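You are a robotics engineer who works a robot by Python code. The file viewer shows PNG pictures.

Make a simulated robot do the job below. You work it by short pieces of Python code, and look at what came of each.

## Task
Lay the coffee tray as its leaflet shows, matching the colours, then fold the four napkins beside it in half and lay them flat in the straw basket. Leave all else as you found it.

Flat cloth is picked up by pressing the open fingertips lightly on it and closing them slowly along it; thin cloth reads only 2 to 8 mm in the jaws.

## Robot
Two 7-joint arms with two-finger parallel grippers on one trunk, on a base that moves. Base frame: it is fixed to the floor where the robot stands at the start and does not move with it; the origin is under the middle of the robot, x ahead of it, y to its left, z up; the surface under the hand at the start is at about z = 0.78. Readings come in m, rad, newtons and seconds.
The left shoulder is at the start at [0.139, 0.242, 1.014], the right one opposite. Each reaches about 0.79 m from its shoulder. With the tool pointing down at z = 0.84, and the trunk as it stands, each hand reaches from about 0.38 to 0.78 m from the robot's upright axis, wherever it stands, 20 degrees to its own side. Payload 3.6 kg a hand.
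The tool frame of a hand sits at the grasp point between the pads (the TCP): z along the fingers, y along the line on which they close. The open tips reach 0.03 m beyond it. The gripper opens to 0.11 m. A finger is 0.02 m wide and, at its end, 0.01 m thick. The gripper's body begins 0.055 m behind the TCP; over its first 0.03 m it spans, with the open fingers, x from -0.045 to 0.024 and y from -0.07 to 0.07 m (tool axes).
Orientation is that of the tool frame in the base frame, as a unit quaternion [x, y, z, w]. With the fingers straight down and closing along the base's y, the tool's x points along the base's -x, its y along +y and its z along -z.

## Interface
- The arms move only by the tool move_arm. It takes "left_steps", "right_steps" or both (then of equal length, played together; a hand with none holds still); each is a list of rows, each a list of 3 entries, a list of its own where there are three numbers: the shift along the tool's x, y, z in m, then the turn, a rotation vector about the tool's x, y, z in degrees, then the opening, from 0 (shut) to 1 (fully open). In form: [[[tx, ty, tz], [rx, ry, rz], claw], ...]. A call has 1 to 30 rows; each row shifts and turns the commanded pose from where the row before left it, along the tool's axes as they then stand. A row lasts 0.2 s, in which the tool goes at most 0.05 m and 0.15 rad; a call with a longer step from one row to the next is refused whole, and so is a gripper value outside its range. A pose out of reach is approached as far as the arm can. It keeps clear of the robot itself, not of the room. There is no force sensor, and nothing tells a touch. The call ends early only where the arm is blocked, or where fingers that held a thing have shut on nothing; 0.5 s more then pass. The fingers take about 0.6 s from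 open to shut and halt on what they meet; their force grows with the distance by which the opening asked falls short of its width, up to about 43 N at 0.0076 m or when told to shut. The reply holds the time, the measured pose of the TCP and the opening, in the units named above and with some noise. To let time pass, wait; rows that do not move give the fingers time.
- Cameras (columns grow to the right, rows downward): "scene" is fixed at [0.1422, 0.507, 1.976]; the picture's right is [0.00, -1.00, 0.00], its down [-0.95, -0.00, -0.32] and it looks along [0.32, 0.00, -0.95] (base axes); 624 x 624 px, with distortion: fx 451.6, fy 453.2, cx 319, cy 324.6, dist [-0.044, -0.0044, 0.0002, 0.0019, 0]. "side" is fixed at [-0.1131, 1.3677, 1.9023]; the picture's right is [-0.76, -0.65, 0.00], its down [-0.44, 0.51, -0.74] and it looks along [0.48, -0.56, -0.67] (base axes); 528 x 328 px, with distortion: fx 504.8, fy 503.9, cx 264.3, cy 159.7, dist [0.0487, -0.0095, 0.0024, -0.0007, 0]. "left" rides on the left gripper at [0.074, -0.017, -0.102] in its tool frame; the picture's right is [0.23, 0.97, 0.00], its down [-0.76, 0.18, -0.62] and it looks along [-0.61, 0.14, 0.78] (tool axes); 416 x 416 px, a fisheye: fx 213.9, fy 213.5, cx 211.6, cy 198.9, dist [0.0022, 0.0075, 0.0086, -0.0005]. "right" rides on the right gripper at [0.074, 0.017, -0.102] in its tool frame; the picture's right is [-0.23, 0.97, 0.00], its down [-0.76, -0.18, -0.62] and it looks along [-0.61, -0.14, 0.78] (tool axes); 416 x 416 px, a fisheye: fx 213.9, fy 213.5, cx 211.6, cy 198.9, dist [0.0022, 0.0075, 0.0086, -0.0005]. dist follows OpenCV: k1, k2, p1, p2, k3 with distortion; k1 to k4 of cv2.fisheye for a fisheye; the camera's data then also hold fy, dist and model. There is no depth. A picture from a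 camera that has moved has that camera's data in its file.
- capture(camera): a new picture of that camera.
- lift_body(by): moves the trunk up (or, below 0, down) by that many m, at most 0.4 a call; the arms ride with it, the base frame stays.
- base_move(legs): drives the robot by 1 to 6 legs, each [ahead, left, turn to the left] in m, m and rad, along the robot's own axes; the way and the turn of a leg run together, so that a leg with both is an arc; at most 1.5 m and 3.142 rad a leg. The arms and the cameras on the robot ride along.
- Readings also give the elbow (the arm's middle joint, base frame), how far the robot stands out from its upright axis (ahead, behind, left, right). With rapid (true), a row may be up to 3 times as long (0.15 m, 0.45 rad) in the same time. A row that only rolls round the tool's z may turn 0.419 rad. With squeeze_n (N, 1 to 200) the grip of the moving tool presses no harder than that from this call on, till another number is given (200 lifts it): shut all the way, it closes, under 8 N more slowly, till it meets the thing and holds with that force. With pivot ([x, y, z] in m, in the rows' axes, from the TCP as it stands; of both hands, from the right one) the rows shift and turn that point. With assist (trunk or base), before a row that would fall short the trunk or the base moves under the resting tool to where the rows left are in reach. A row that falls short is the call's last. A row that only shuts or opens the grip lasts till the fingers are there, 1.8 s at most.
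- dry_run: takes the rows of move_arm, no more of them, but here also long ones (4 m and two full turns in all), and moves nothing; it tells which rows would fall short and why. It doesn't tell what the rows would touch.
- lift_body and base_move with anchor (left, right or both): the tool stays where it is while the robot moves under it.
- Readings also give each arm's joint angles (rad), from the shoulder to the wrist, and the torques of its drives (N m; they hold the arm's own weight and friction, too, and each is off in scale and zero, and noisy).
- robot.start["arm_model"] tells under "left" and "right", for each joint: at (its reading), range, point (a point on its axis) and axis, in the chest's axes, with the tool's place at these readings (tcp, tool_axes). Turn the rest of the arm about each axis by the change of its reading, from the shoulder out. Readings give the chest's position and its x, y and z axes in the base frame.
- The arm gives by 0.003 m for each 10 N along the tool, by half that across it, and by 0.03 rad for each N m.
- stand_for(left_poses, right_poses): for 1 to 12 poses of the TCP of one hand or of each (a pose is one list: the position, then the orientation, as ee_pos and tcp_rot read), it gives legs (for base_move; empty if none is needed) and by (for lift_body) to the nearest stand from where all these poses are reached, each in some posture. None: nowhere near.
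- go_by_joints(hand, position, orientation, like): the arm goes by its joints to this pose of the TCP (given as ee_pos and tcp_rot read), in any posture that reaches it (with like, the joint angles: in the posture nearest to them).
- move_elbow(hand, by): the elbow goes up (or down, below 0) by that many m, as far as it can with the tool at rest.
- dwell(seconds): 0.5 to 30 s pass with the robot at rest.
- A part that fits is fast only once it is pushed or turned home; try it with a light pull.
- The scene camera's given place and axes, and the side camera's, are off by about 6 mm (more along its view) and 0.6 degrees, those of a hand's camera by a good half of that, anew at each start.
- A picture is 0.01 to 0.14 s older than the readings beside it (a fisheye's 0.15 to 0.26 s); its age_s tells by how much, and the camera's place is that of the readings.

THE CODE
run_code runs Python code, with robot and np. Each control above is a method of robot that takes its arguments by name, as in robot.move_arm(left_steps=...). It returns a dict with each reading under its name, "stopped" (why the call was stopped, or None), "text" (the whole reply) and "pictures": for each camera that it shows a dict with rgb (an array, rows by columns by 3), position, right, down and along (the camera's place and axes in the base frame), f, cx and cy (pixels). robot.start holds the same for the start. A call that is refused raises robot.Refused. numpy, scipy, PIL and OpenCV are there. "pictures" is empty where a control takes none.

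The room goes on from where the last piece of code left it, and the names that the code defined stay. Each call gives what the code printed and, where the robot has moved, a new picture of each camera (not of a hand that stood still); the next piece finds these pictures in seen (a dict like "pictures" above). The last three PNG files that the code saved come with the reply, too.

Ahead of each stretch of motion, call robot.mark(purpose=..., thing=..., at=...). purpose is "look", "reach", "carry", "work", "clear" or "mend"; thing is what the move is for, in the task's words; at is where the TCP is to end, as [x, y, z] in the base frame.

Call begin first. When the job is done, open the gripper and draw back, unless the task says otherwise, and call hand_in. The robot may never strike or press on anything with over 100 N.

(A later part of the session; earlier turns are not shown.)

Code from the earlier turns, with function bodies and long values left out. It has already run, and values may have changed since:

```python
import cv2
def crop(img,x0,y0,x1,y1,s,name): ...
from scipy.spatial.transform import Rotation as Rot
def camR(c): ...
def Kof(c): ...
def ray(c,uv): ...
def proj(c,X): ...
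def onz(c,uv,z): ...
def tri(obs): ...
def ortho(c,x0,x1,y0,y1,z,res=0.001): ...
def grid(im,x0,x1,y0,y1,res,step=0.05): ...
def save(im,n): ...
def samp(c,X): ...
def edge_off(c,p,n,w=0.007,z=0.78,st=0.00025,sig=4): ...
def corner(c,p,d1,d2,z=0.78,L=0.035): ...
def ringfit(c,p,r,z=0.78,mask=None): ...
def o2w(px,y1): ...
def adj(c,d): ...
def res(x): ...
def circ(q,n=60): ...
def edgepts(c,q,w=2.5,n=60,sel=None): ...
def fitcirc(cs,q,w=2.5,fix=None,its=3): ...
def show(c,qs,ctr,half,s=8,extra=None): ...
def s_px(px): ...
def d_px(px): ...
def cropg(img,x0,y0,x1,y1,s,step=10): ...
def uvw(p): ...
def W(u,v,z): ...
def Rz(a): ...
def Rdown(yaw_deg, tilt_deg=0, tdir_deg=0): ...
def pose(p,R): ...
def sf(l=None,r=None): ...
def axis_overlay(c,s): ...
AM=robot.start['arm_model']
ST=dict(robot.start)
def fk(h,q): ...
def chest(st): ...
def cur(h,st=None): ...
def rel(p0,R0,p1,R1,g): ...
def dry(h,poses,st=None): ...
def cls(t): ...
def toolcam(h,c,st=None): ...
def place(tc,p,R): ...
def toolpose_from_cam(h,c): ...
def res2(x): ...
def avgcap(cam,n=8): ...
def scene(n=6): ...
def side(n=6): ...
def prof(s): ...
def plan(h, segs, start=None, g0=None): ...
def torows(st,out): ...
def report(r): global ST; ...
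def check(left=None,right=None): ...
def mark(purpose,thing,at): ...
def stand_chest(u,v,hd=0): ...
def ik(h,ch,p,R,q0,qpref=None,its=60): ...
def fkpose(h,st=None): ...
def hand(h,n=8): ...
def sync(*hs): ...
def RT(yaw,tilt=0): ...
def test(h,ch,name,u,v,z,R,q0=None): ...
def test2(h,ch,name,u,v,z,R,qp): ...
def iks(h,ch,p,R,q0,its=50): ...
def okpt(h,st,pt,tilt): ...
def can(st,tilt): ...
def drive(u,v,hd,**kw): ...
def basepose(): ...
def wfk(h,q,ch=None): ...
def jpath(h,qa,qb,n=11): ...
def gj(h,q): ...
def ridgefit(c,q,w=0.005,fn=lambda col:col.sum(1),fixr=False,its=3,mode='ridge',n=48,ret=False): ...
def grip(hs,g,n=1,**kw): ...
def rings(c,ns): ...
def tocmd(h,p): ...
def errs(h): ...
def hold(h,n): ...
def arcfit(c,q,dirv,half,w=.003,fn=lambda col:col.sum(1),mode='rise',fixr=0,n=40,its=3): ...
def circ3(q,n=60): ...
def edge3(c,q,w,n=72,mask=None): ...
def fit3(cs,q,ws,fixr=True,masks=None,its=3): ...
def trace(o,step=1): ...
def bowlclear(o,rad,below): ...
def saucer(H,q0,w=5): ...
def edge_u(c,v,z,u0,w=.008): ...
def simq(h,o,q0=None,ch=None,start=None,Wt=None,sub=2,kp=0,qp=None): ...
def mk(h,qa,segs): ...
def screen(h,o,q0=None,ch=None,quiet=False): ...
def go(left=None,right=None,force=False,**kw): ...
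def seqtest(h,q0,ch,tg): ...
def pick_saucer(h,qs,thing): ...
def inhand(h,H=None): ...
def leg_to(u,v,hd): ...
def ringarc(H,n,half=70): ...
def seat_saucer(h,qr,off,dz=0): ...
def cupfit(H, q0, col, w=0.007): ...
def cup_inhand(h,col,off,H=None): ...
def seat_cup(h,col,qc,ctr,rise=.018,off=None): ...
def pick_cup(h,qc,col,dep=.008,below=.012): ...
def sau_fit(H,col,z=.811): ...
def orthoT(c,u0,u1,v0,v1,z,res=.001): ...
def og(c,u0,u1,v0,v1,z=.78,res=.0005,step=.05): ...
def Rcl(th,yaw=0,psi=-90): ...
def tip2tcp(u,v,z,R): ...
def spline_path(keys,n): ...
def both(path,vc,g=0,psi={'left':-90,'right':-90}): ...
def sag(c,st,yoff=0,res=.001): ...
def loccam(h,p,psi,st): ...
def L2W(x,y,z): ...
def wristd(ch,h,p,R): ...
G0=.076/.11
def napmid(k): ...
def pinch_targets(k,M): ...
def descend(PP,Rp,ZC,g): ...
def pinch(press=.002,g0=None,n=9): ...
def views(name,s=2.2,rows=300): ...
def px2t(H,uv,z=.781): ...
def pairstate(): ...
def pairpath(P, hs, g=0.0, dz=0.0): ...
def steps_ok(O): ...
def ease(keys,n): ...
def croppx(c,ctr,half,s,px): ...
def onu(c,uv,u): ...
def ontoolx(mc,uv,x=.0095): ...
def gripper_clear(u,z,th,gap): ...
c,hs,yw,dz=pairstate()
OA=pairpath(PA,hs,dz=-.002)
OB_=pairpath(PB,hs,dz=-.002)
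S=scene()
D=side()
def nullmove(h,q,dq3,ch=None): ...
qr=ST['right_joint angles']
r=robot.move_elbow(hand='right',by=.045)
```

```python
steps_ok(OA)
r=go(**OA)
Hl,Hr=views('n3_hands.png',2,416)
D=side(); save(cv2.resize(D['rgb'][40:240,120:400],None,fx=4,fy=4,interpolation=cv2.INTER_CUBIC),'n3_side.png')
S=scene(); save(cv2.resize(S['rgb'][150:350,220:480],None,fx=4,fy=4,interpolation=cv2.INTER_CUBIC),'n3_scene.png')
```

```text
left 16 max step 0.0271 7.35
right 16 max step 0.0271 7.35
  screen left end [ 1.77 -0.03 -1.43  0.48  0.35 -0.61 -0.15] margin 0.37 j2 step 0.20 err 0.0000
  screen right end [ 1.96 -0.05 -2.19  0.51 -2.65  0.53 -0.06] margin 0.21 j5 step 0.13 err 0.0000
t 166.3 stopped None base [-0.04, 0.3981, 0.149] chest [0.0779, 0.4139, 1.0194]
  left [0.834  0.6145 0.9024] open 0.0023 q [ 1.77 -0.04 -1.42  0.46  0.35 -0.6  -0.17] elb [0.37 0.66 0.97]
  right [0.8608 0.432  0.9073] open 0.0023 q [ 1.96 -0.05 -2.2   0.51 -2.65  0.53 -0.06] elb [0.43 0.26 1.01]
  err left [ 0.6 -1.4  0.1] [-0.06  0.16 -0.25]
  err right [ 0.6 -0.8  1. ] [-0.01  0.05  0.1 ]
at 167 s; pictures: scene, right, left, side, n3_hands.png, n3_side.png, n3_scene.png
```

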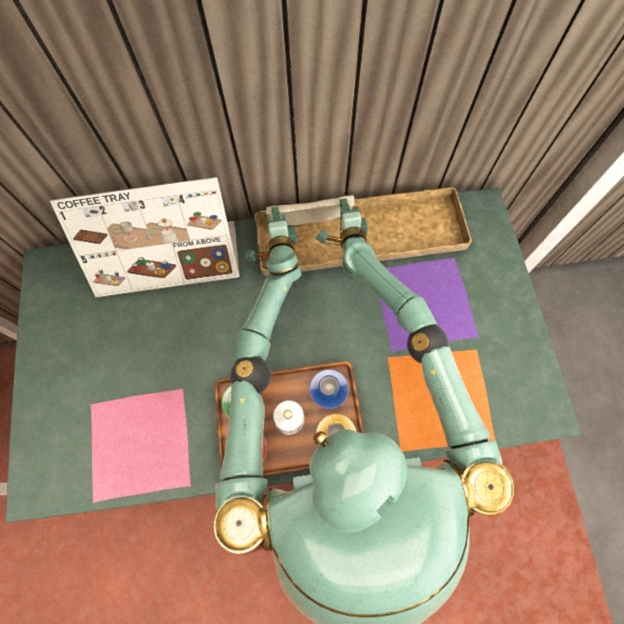

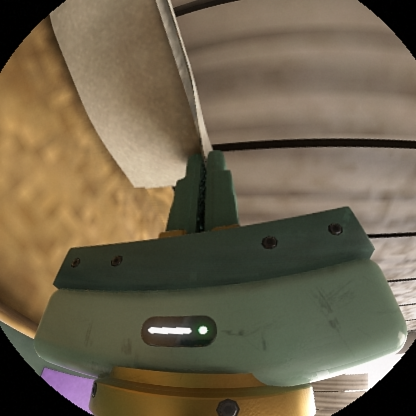

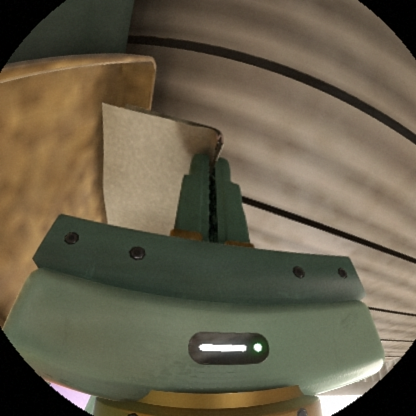

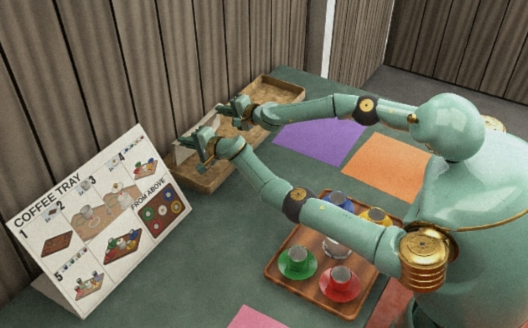

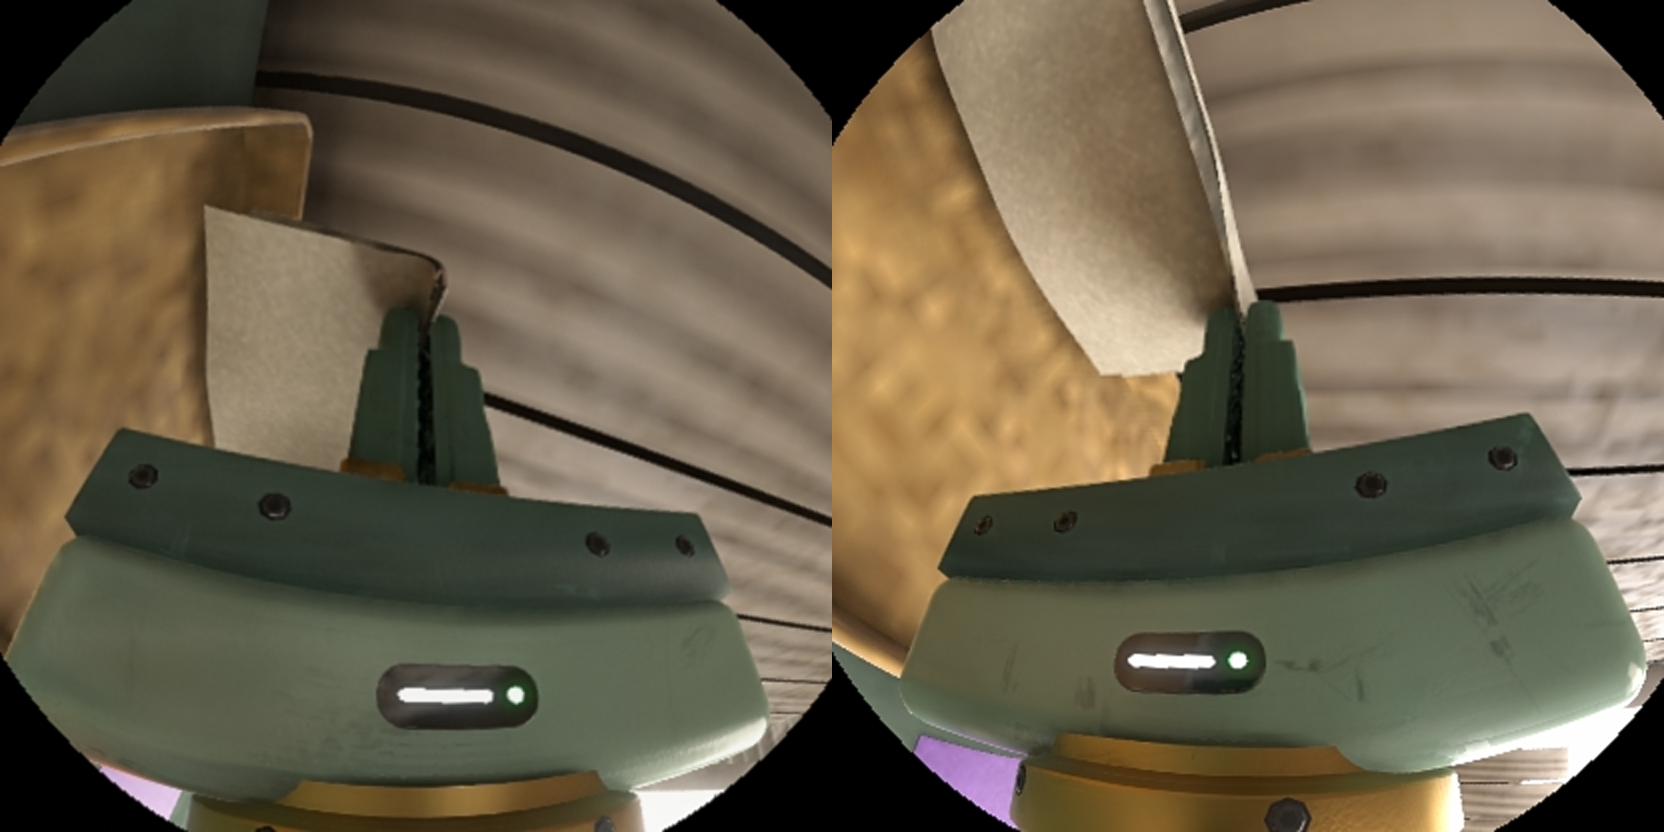

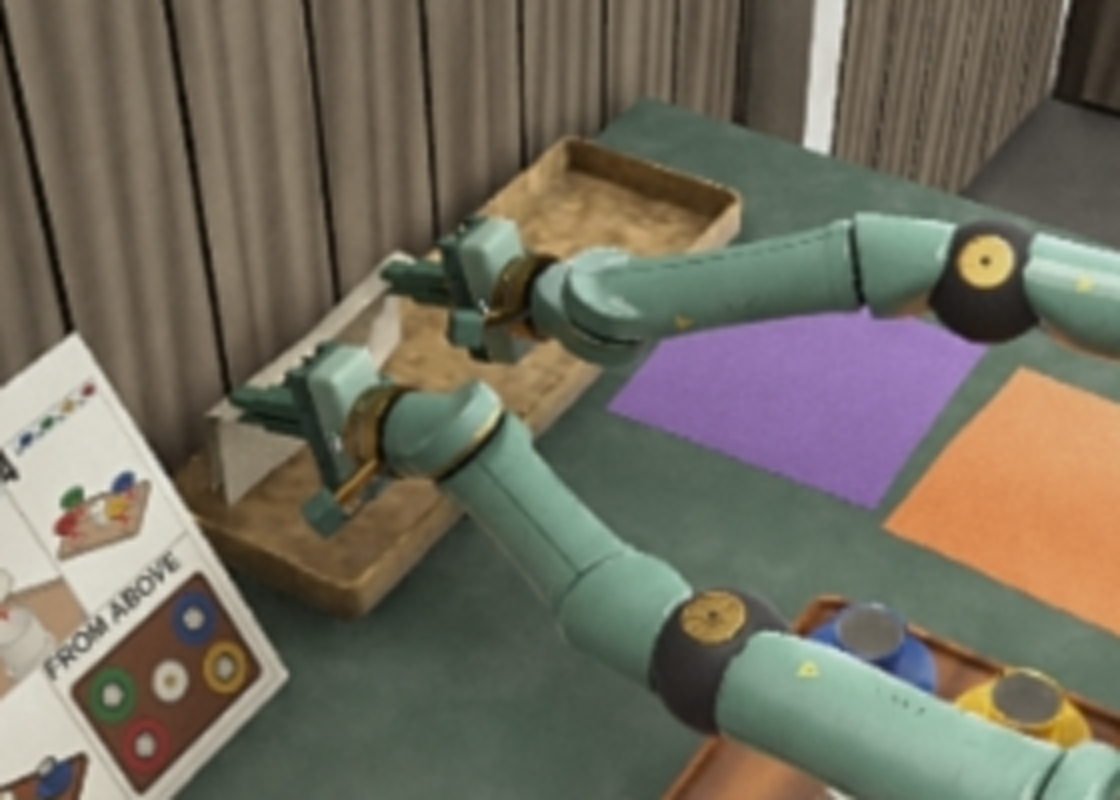

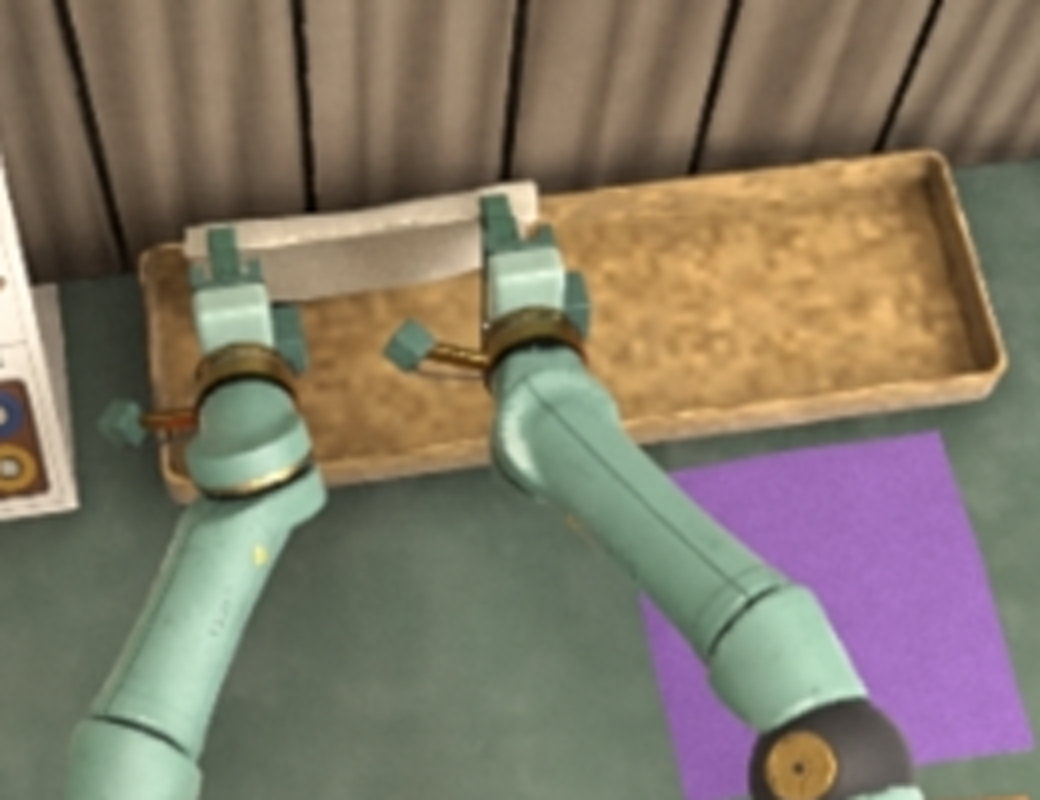

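```python
def T(*a):
    p=tri(*a); return p
p=tri((Hl,(102.5,102.7)),(D,(228/4+120-.375,503/4+40-.375))) if False else None
try:
    print(tri([Hl,D],[(102.5,102.7),(228/4+120-.375,503/4+40-.375)]))
except Exception as e: print(e)
```

```text
tri() takes 1 positional argument but 2 were given
at 167 s; pictures: none, as the robot has not moved
```

```python
def zs(x,y,s=4,o=(120,40)): return np.array([x/s+o[0]-.375,y/s+o[1]-.375])
X,e=tri([(Hl,np.array([102.5,102.7])),(D,zs(228,503))]); print('L bottom',uvw(X),X[2],e)
X,e=tri([(Hl,np.array([218,131.])),(D,zs(210,412))]); print('L top',uvw(X),X[2],e)
# right-hand camera: bottom edge on the plane u=const
for uu in(.95,.96):
    for px in[(134,187),(51,15),(90,120)]:
        d=ray(Hr,np.array(px,float))[0]; o=Hr['position']; du=uvw(d)[0]; t=(uu-uvw(o)[0])/du; P=o+t*d; print(uu,px,uvw(P),round(P[2],4))
# basket far rim/left wall from the left hand camera
for px in[(150,57),(155,66),(100,53),(30,62),(150,108)]:
    print(px,px2t(Hl,px,.817))
```

```text
L bottom [0.9578 0.5098] 0.7923480852312039 [array([-0.7, -0.5]), array([-0. , -0.2])]
L top [0.9562 0.5126] 0.8925217826929962 [array([-0.8, -3.4]), array([ 0.5, -0.6])]
0.95 (134, 187) [0.95   0.2811] 0.8191
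0.95 (51, 15) [0.95   0.4534] 0.8064
0.95 (90, 120) [0.95   0.3549] 0.805
0.96 (134, 187) [0.96  0.274] 0.809
0.96 (51, 15) [0.96   0.4594] 0.7953
0.96 (90, 120) [0.96   0.3534] 0.7938
(150, 57) [0.988  0.5494]
(155, 66) [1.     0.5408]
(100, 53) [0.9239 0.5535]
(30, 62) [0.8753 0.553 ]
(150, 108) [1.0019 0.4986]
at 167 s; pictures: none, as the robot has not moved
```

```python
vc=.396
PB=ease([[0,.943,vc,.897,76,0],[2,.941,vc,.887,76,0],[4,.931,vc,.877,72,0],[6,.915,vc,.863,64,0],[8.5,.895,vc,.844,53,0],[11,.874,vc,.822,44,0],[13,.860,vc,.805,38,0],[15,.854,vc,.797,36,0]],15)
OB_=pairpath(PB,hs,dz=-.002); steps_ok(OB_)
print([gripper_clear(r_[0],r_[2]-.004,r_[3],.002) for r_ in PB])
mark('carry','cream napkin',W(.836,vc,.821))
r=go(**OB_)
for h in OB_: errs(h)
Hl,Hr=views('n4_hands.png',2,416)
D=side(); save(cv2.resize(D['rgb'][40:240,120:400],None,fx=4,fy=4,interpolation=cv2.INTER_CUBIC),'n4_side.png')
S=scene(); save(cv2.resize(S['rgb'][150:350,220:480],None,fx=4,fy=4,interpolation=cv2.INTER_CUBIC),'n4_scene.png')
```

```text
left 15 max step 0.0105 4.5
right 15 max step 0.0105 4.5
[(np.float64(0.0327), np.float64(0.8419)), (np.float64(0.0263), np.float64(0.8356)), (np.float64(0.0234), np.float64(0.8332)), (np.float64(0.0216), np.float64(0.8327)), (np.float64(0.0191), np.float64(0.8326)), (np.float64(0.0158), np.float64(0.8333)), (np.float64(0.0163), np.float64(0.8343)), (np.float64(0.0182), np.float64(0.8353)), (np.float64(0.022), np.float64(0.828)), (np.float64(0.0269), np.float64(0.8195)), (np.float64(0.0302), np.float64(0.8111)), (np.float64(0.0257), np.float64(0.8022)), (np.float64(0.0182), np.float64(0.7948)), (np.float64(0.0129), np.float64(0.7897)), (np.float64(0.0103), np.float64(0.7871))]
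  screen left end [ 1.74  0.01 -1.21  0.6   1.19 -1.29 -0.59] margin 0.37 j2 step 0.12 err 0.0000
  screen right end [ 2.    0.01 -2.07  0.62 -1.79  0.99 -1.09] margin 0.17 j5 step 0.15 err 0.0000
t 169.9 stopped None base [-0.04, 0.3981, 0.149] chest [0.0779, 0.4141, 1.0194]
  left [0.7574 0.6038 0.8187] open 0.0023 q [ 1.73  0.   -1.17  0.59  1.15 -1.3  -0.59] elb [0.37 0.67 0.97]
  right [0.7847 0.4208 0.8245] open 0.0023 q [ 2.    0.01 -2.07  0.63 -1.79  0.99 -1.09] elb [0.44 0.24 1.03]
  err left [ 0.7 -0.9 -0.6] [ 0.07 -0.09  0.12]
  err right [ 1.2 -0.8  1.2] [-0.   -0.18  0.1 ]
left fk [0.7572 0.6037 0.82  ] fk-cmd [ 0.5 -1.   0.7] [ 0.03 -0.12  0.03] tq [21.31, -1.06, 3.95, 2.38, -0.26, 0.23, -0.02]
right fk [0.7844 0.4205 0.8249] fk-cmd [ 0.9 -1.   1.6] [-0.03 -0.18  0.01] tq [19.43, 0.83, 3.84, -2.93, -0.18, -0.42, 0.23]
at 170 s; pictures: scene, right, left, side, n4_hands.png, n4_side.png, n4_scene.png
```

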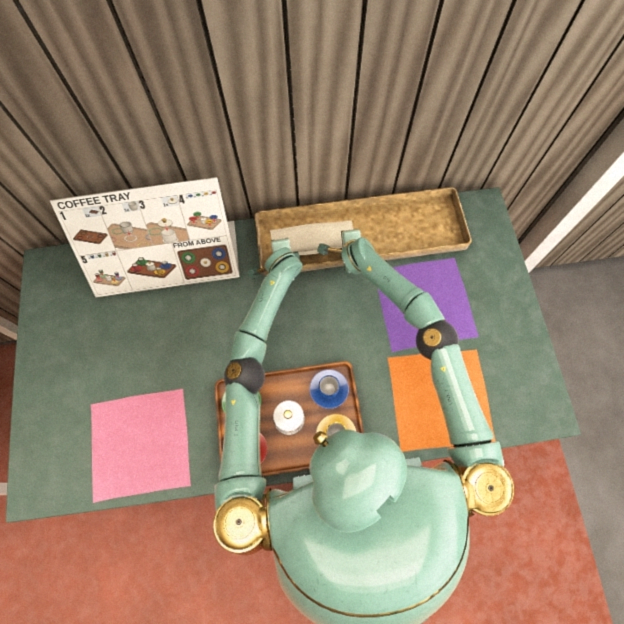

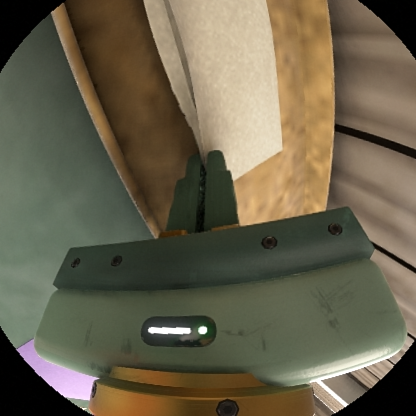

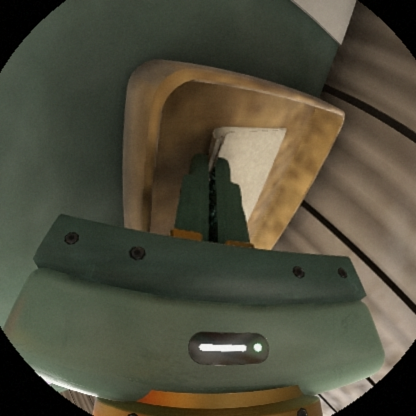

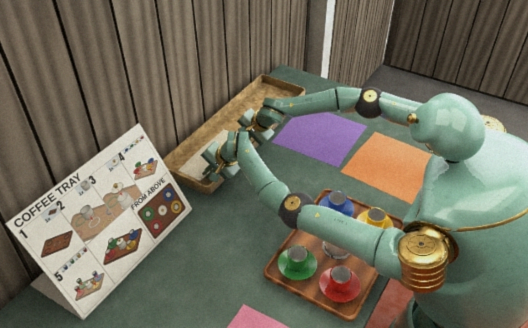

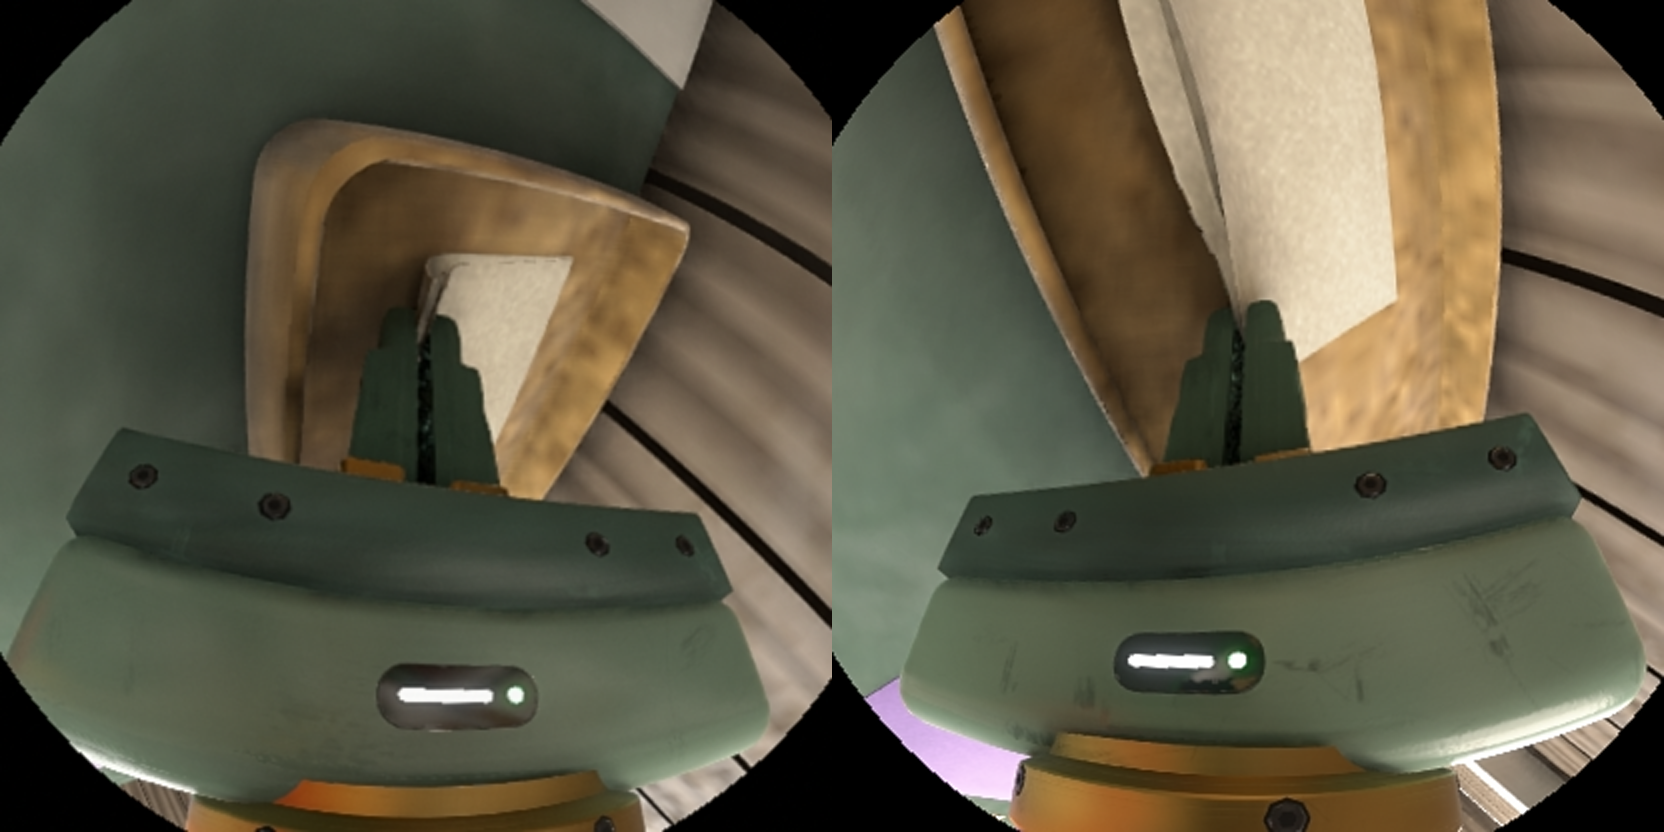

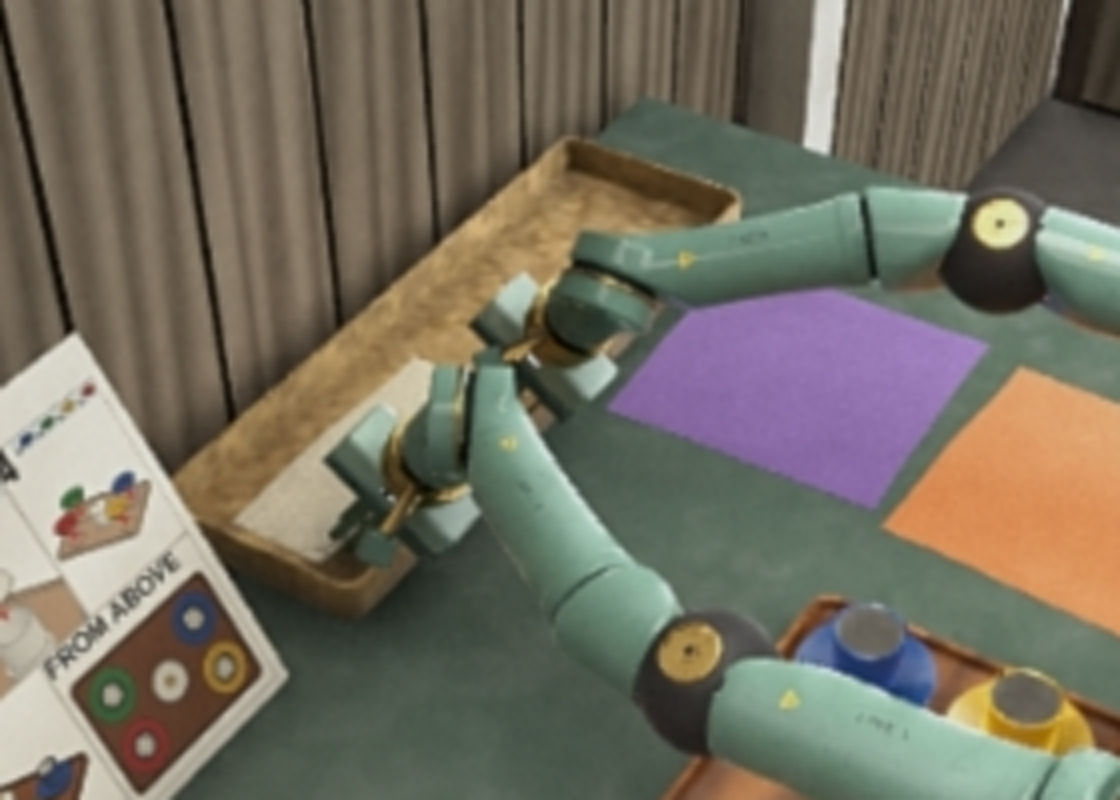

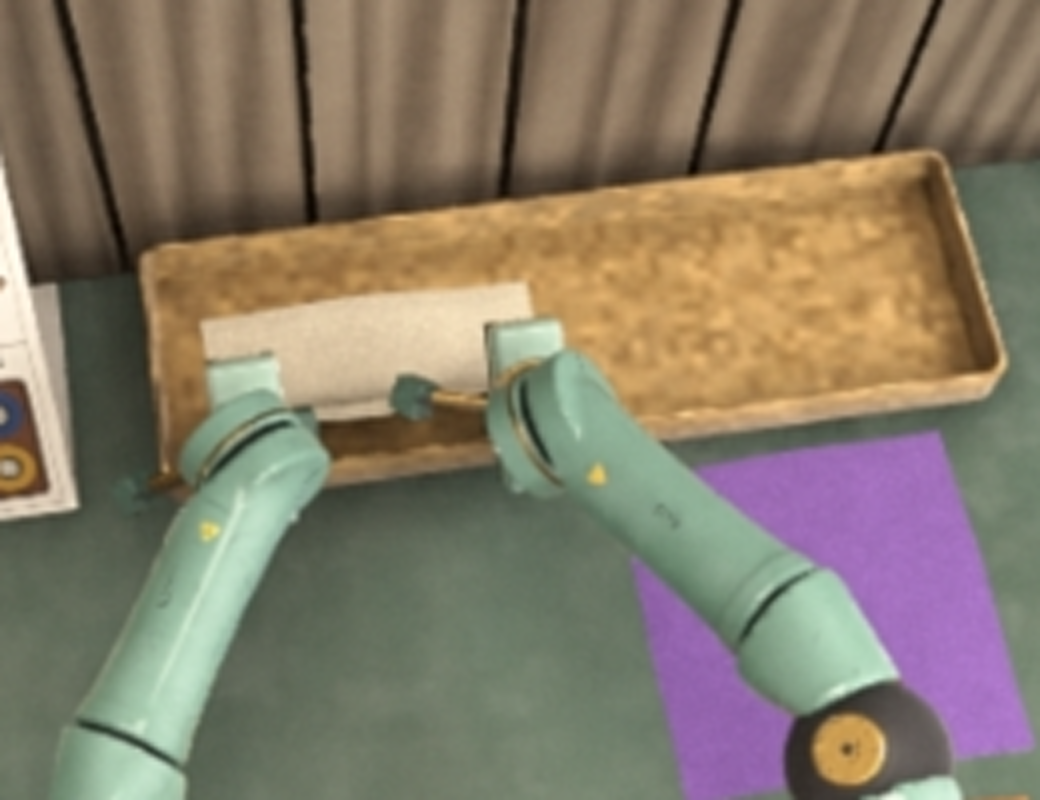

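```python
print('free corner L',px2t(Hl,(286,128),.787),'R',px2t(Hr,(282,151),.787))
g1=.016/.11
PR=np.array([[.854,vc,.799,36,0,.008/.11],[.854,vc,.801,36,0,g1],[.8535,vc,.8025,36,0,g1],[.852,vc,.806,36,0,g1]])
PR2=ease([[0,.852,vc,.806,36,0,g1],[3,.838,vc,.832,35,0,g1],[8,.79,vc,.90,26,0,.04/.11]],8)
PRR=np.vstack([PR,PR2]); O=pairpath(PRR,hs,dz=-.002); steps_ok(O)
print([tuple(map(float,gripper_clear(r_[0],r_[2]-.004,r_[3],r_[5]*.11))) for r_ in PRR])
mark('clear','cream napkin',W(.777,vc,.927))
r=go(**O)
Hl,Hr=views('n5_hands.png',2,416)
D=side(); save(cv2.resize(D['rgb'][40:240,120:400],None,fx=4,fy=4,interpolation=cv2.INTER_CUBIC),'n5_side.png')
S=scene(); save(cv2.resize(S['rgb'][150:350,220:480],None,fx=4,fy=4,interpolation=cv2.INTER_CUBIC),'n5_scene.png')
```

```text
free corner L [0.9476 0.5135] R [0.9535 0.2642]
left 12 max step 0.0217 2.54
right 12 max step 0.0217 2.54
[(0.0086, 0.7874), (0.0056, 0.787), (0.0061, 0.7885), (0.007, 0.792), (0.008, 0.7965), (0.011, 0.8068), (0.0166, 0.8182), (0.0168, 0.8316), (0.0303, 0.8483), (0.0488, 0.8651), (0.0653, 0.8781), (0.0723, 0.8833)]
  screen left end [ 1.85  0.11 -1.06  0.9   1.52 -1.9  -0.3 ] margin 0.41 j2 step 0.11 err 0.0000
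  screen right end [ 2.28  0.12 -2.06  0.91 -1.69  1.33 -1.19] margin 0.41 j2 step 0.08 err 0.0000
t 172.8 stopped None base [-0.04, 0.3981, 0.149] chest [0.0778, 0.4141, 1.0195]
  left [0.698  0.5957 0.9248] open 0.0405 q [ 1.87  0.12 -1.11  0.91  1.54 -1.88 -0.29] elb [0.37 0.71 1.01]
  right [0.7253 0.4117 0.93  ] open 0.0403 q [ 2.28  0.13 -2.06  0.92 -1.7   1.33 -1.19] elb [0.43 0.21 1.11]
  err left [ 0.2 -0.3 -0.2] [ 0.12 -0.13  0.18]
  err right [ 0.7 -1.2  1. ] [ 0.08 -0.06  0.  ]
at 173 s; pictures: scene, right, left, side, n5_hands.png, n5_side.png, n5_scene.png
```

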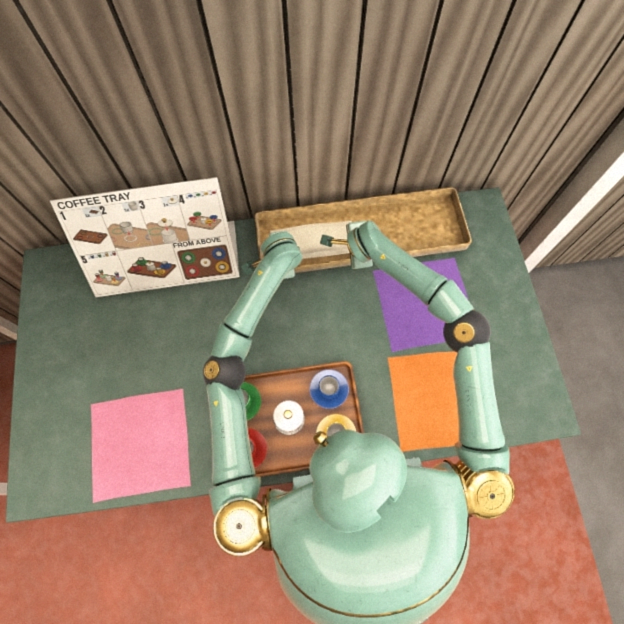

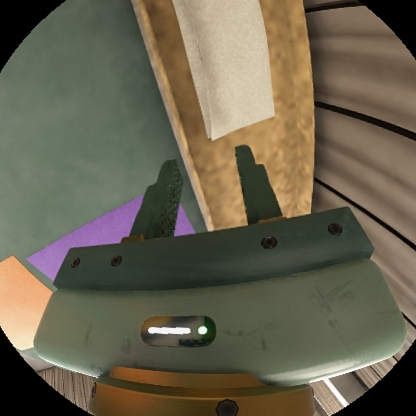

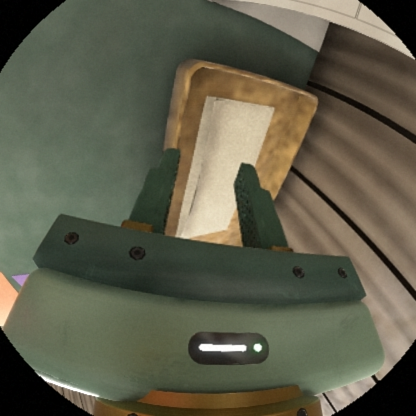

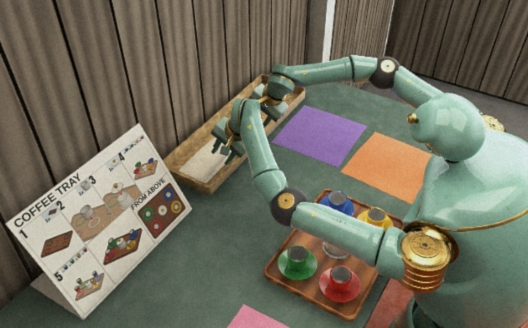

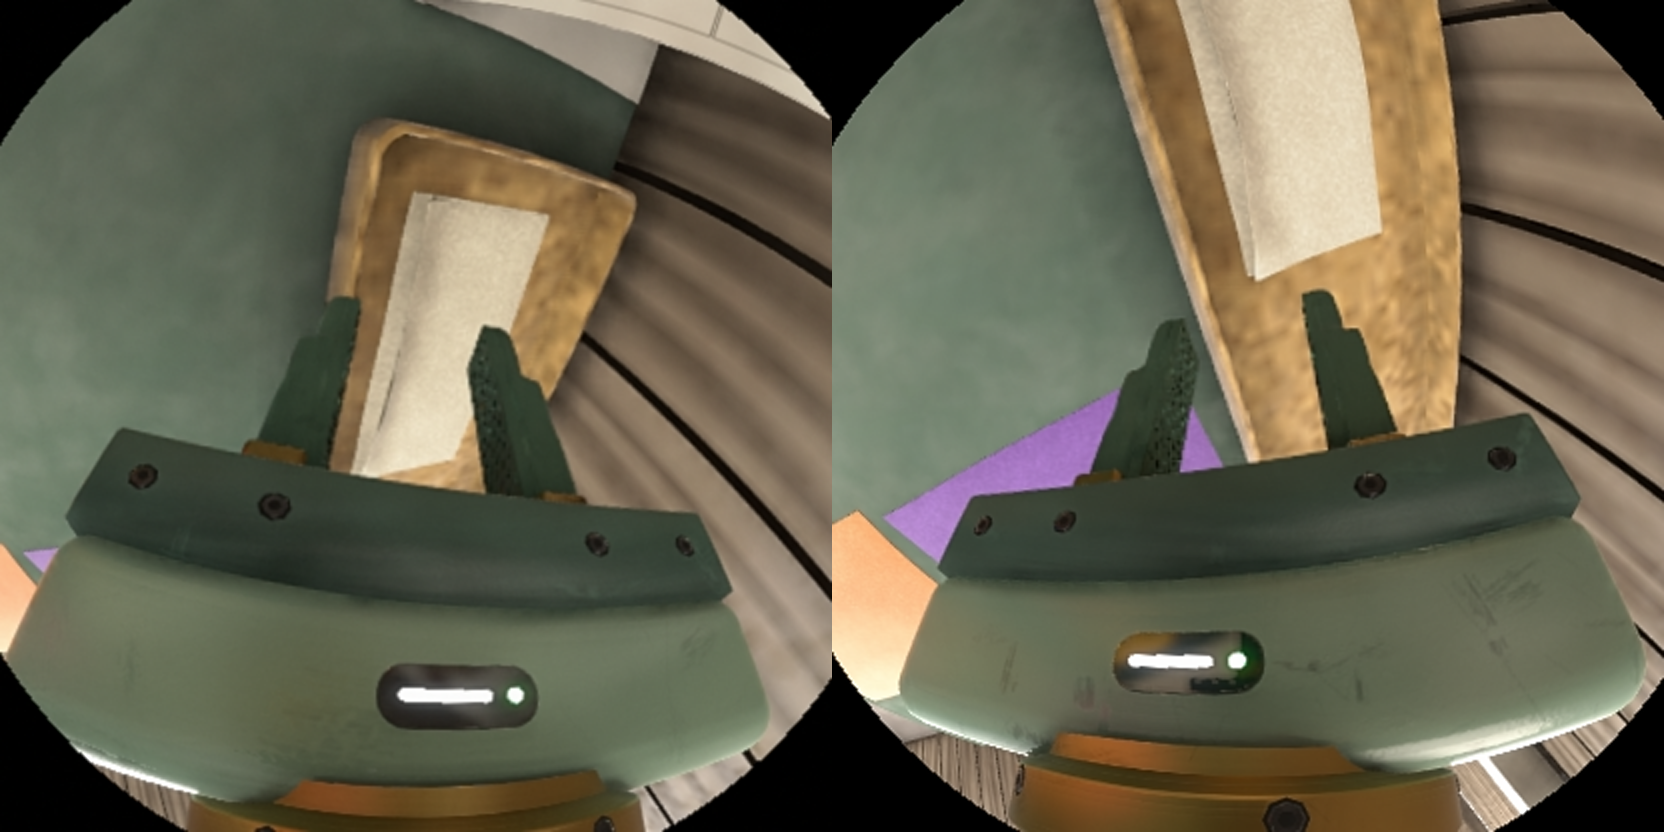

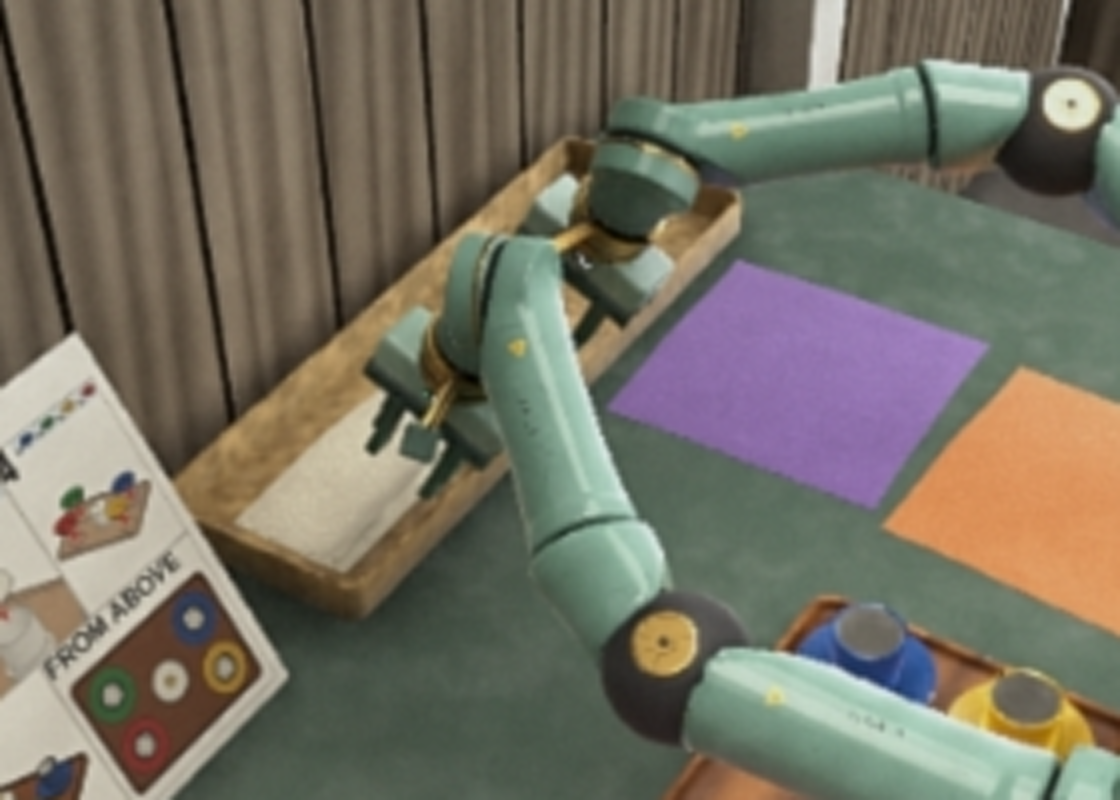

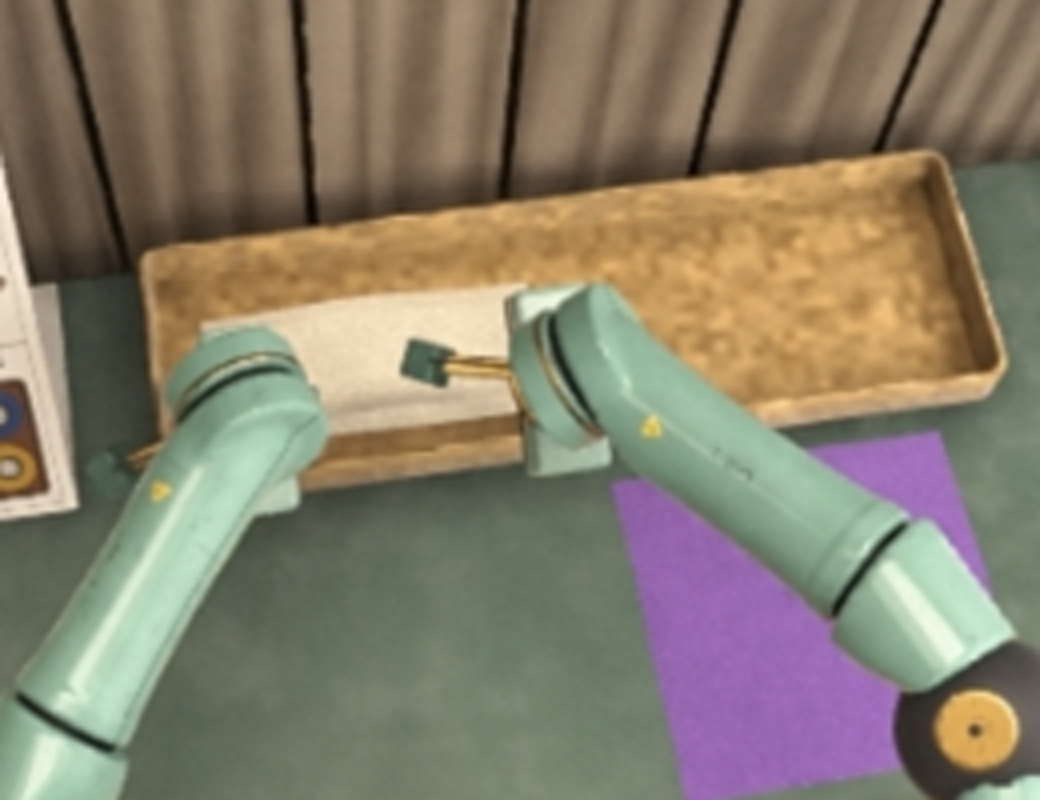

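```python
a=og(Hl,.79,1.0,.22,.56,z=.787,res=.0004); b=og(Hr,.79,1.0,.22,.56,z=.787,res=.0004)
save(np.vstack([a,b]),'n6_ortho.png')
Hl=hand('left',24);Hr=hand('right',24)
save(np.hstack([cv2.resize(Hl['rgb'][80:250,165:290],None,fx=6,fy=6,interpolation=cv2.INTER_CUBIC),cv2.resize(Hr['rgb'][0:170,165:290],None,fx=6,fy=6,interpolation=cv2.INTER_CUBIC)]),'n6_zoom.png')
```

```text
at 173 s; pictures: n6_ortho.png, n6_zoom.png
```

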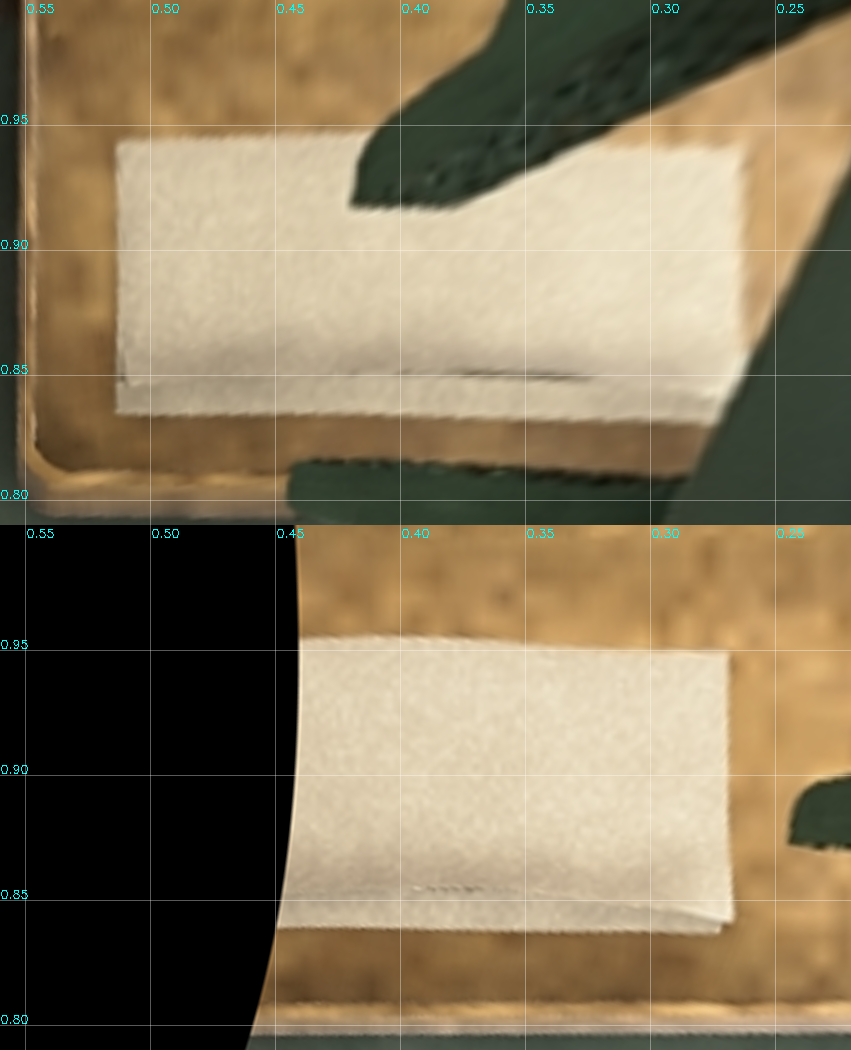

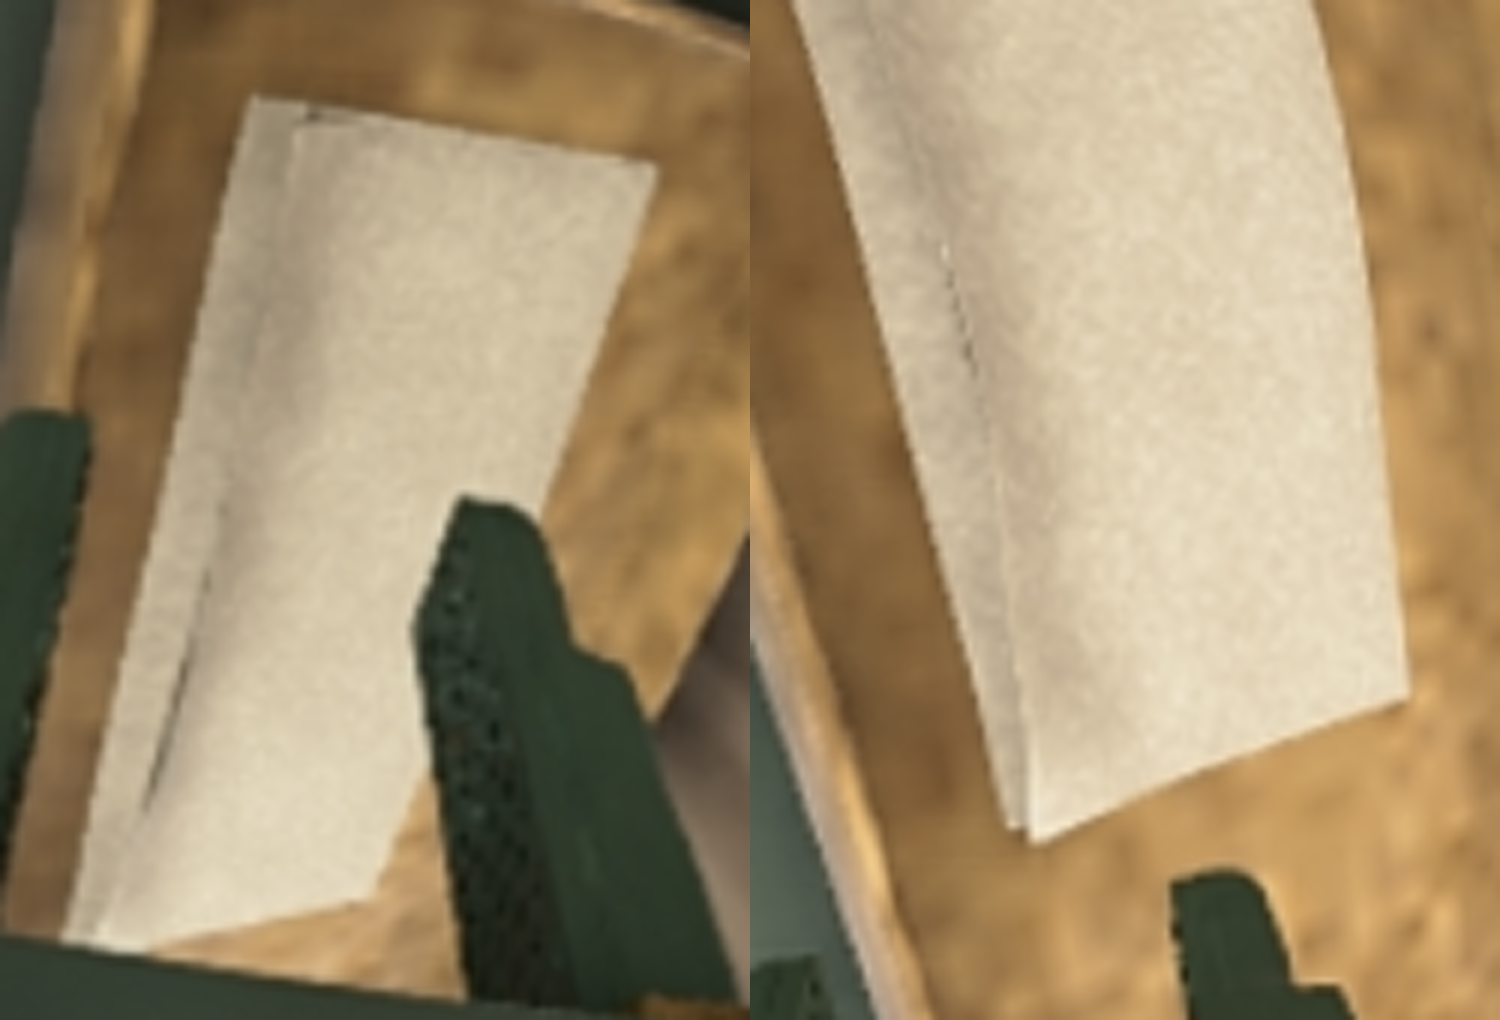

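```python
G0_=.076/.11
c0=pairstate(); print(c0, G0)
ub=.015
PC=ease([[0,.79,vc,.90,26,0,.04/.11],[4,.70,vc,.935,10,0,.06/.11],[7,.60,vc,.94,0,0,G0_],[14,.372+ub,.398,.935,0,0,G0_]],14)
OC=pairpath(PC,.095,dz=-.002); steps_ok(OC)
Q={}
for h in OC: ok,Q[h]=screen(h,OC[h])
print(check(**OC))
PD=ease([[0,.372+ub,.398,.935,0,0,G0_],[8,.372+ub,.398,.778,0,1.7,G0_]],8); OD=pairpath(PD,.095,dz=-.002)
PE=ease([[0,.372+ub,.398,.778,0,1.7],[3,.375+ub,.398,.803,0,1.7],[10,.40+ub,.398,.925,0,.5],[18,.62+ub,.398,.935,0,0]],18); OE=pairpath(PE,.095,dz=-.002)
for h in OC:
    ok,q1=screen(h,OD[h],q0=Q[h][-1]); ok,q2=screen(h,OE[h],q0=q1[-1]); ok,q3=screen(h,OA[h]+OB_[h],q0=q2[-1])
```

```text
(array([0.79 , 0.396, 0.9  ]), np.float64(0.09254029943201832), np.float64(-1.0740437885523614e-14), np.float64(-0.0020000000000000018)) 0.6909090909090909
left 14 max step 0.0403 5.27
right 14 max step 0.0403 5.27
  screen left end [ 2.21  0.54 -1.33  2.27  2.74 -2.1   0.93] margin 0.12 j5 step 0.20 err 0.0000
  screen right end [ 2.69  0.55 -1.8   2.26 -1.4   1.6  -0.49] margin 0.25 j4 step 0.17 err 0.0000
every row is in reach
  screen left end [ 1.76  0.55 -1.5   2.4   2.16 -2.04  0.99] margin 0.11 j4 step 0.11 err 0.0000
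  screen left end [ 2.04  0.29 -1.3   1.25  2.53 -2.44  0.35] margin 0.11 j4 step 0.17 err 0.0000
  screen left end [ 1.71 -0.01 -1.09  0.6   1.09 -1.32 -0.61] margin 0.36 j2 step 0.23 err 0.0000
  screen right end [ 2.38  0.43 -2.07  2.39 -1.81  1.27 -0.14] margin 0.13 j4 step 0.08 err 0.0000
  screen right end [ 2.48  0.24 -2.06  1.25 -1.49  1.77 -1.29] margin 0.13 j4 step 0.17 err 0.0000
  screen right end [ 1.98  0.02 -2.03  0.62 -1.84  1.   -1.1 ] margin 0.13 j5 step 0.15 err 0.0000
at 173 s; pictures: scene, side
```

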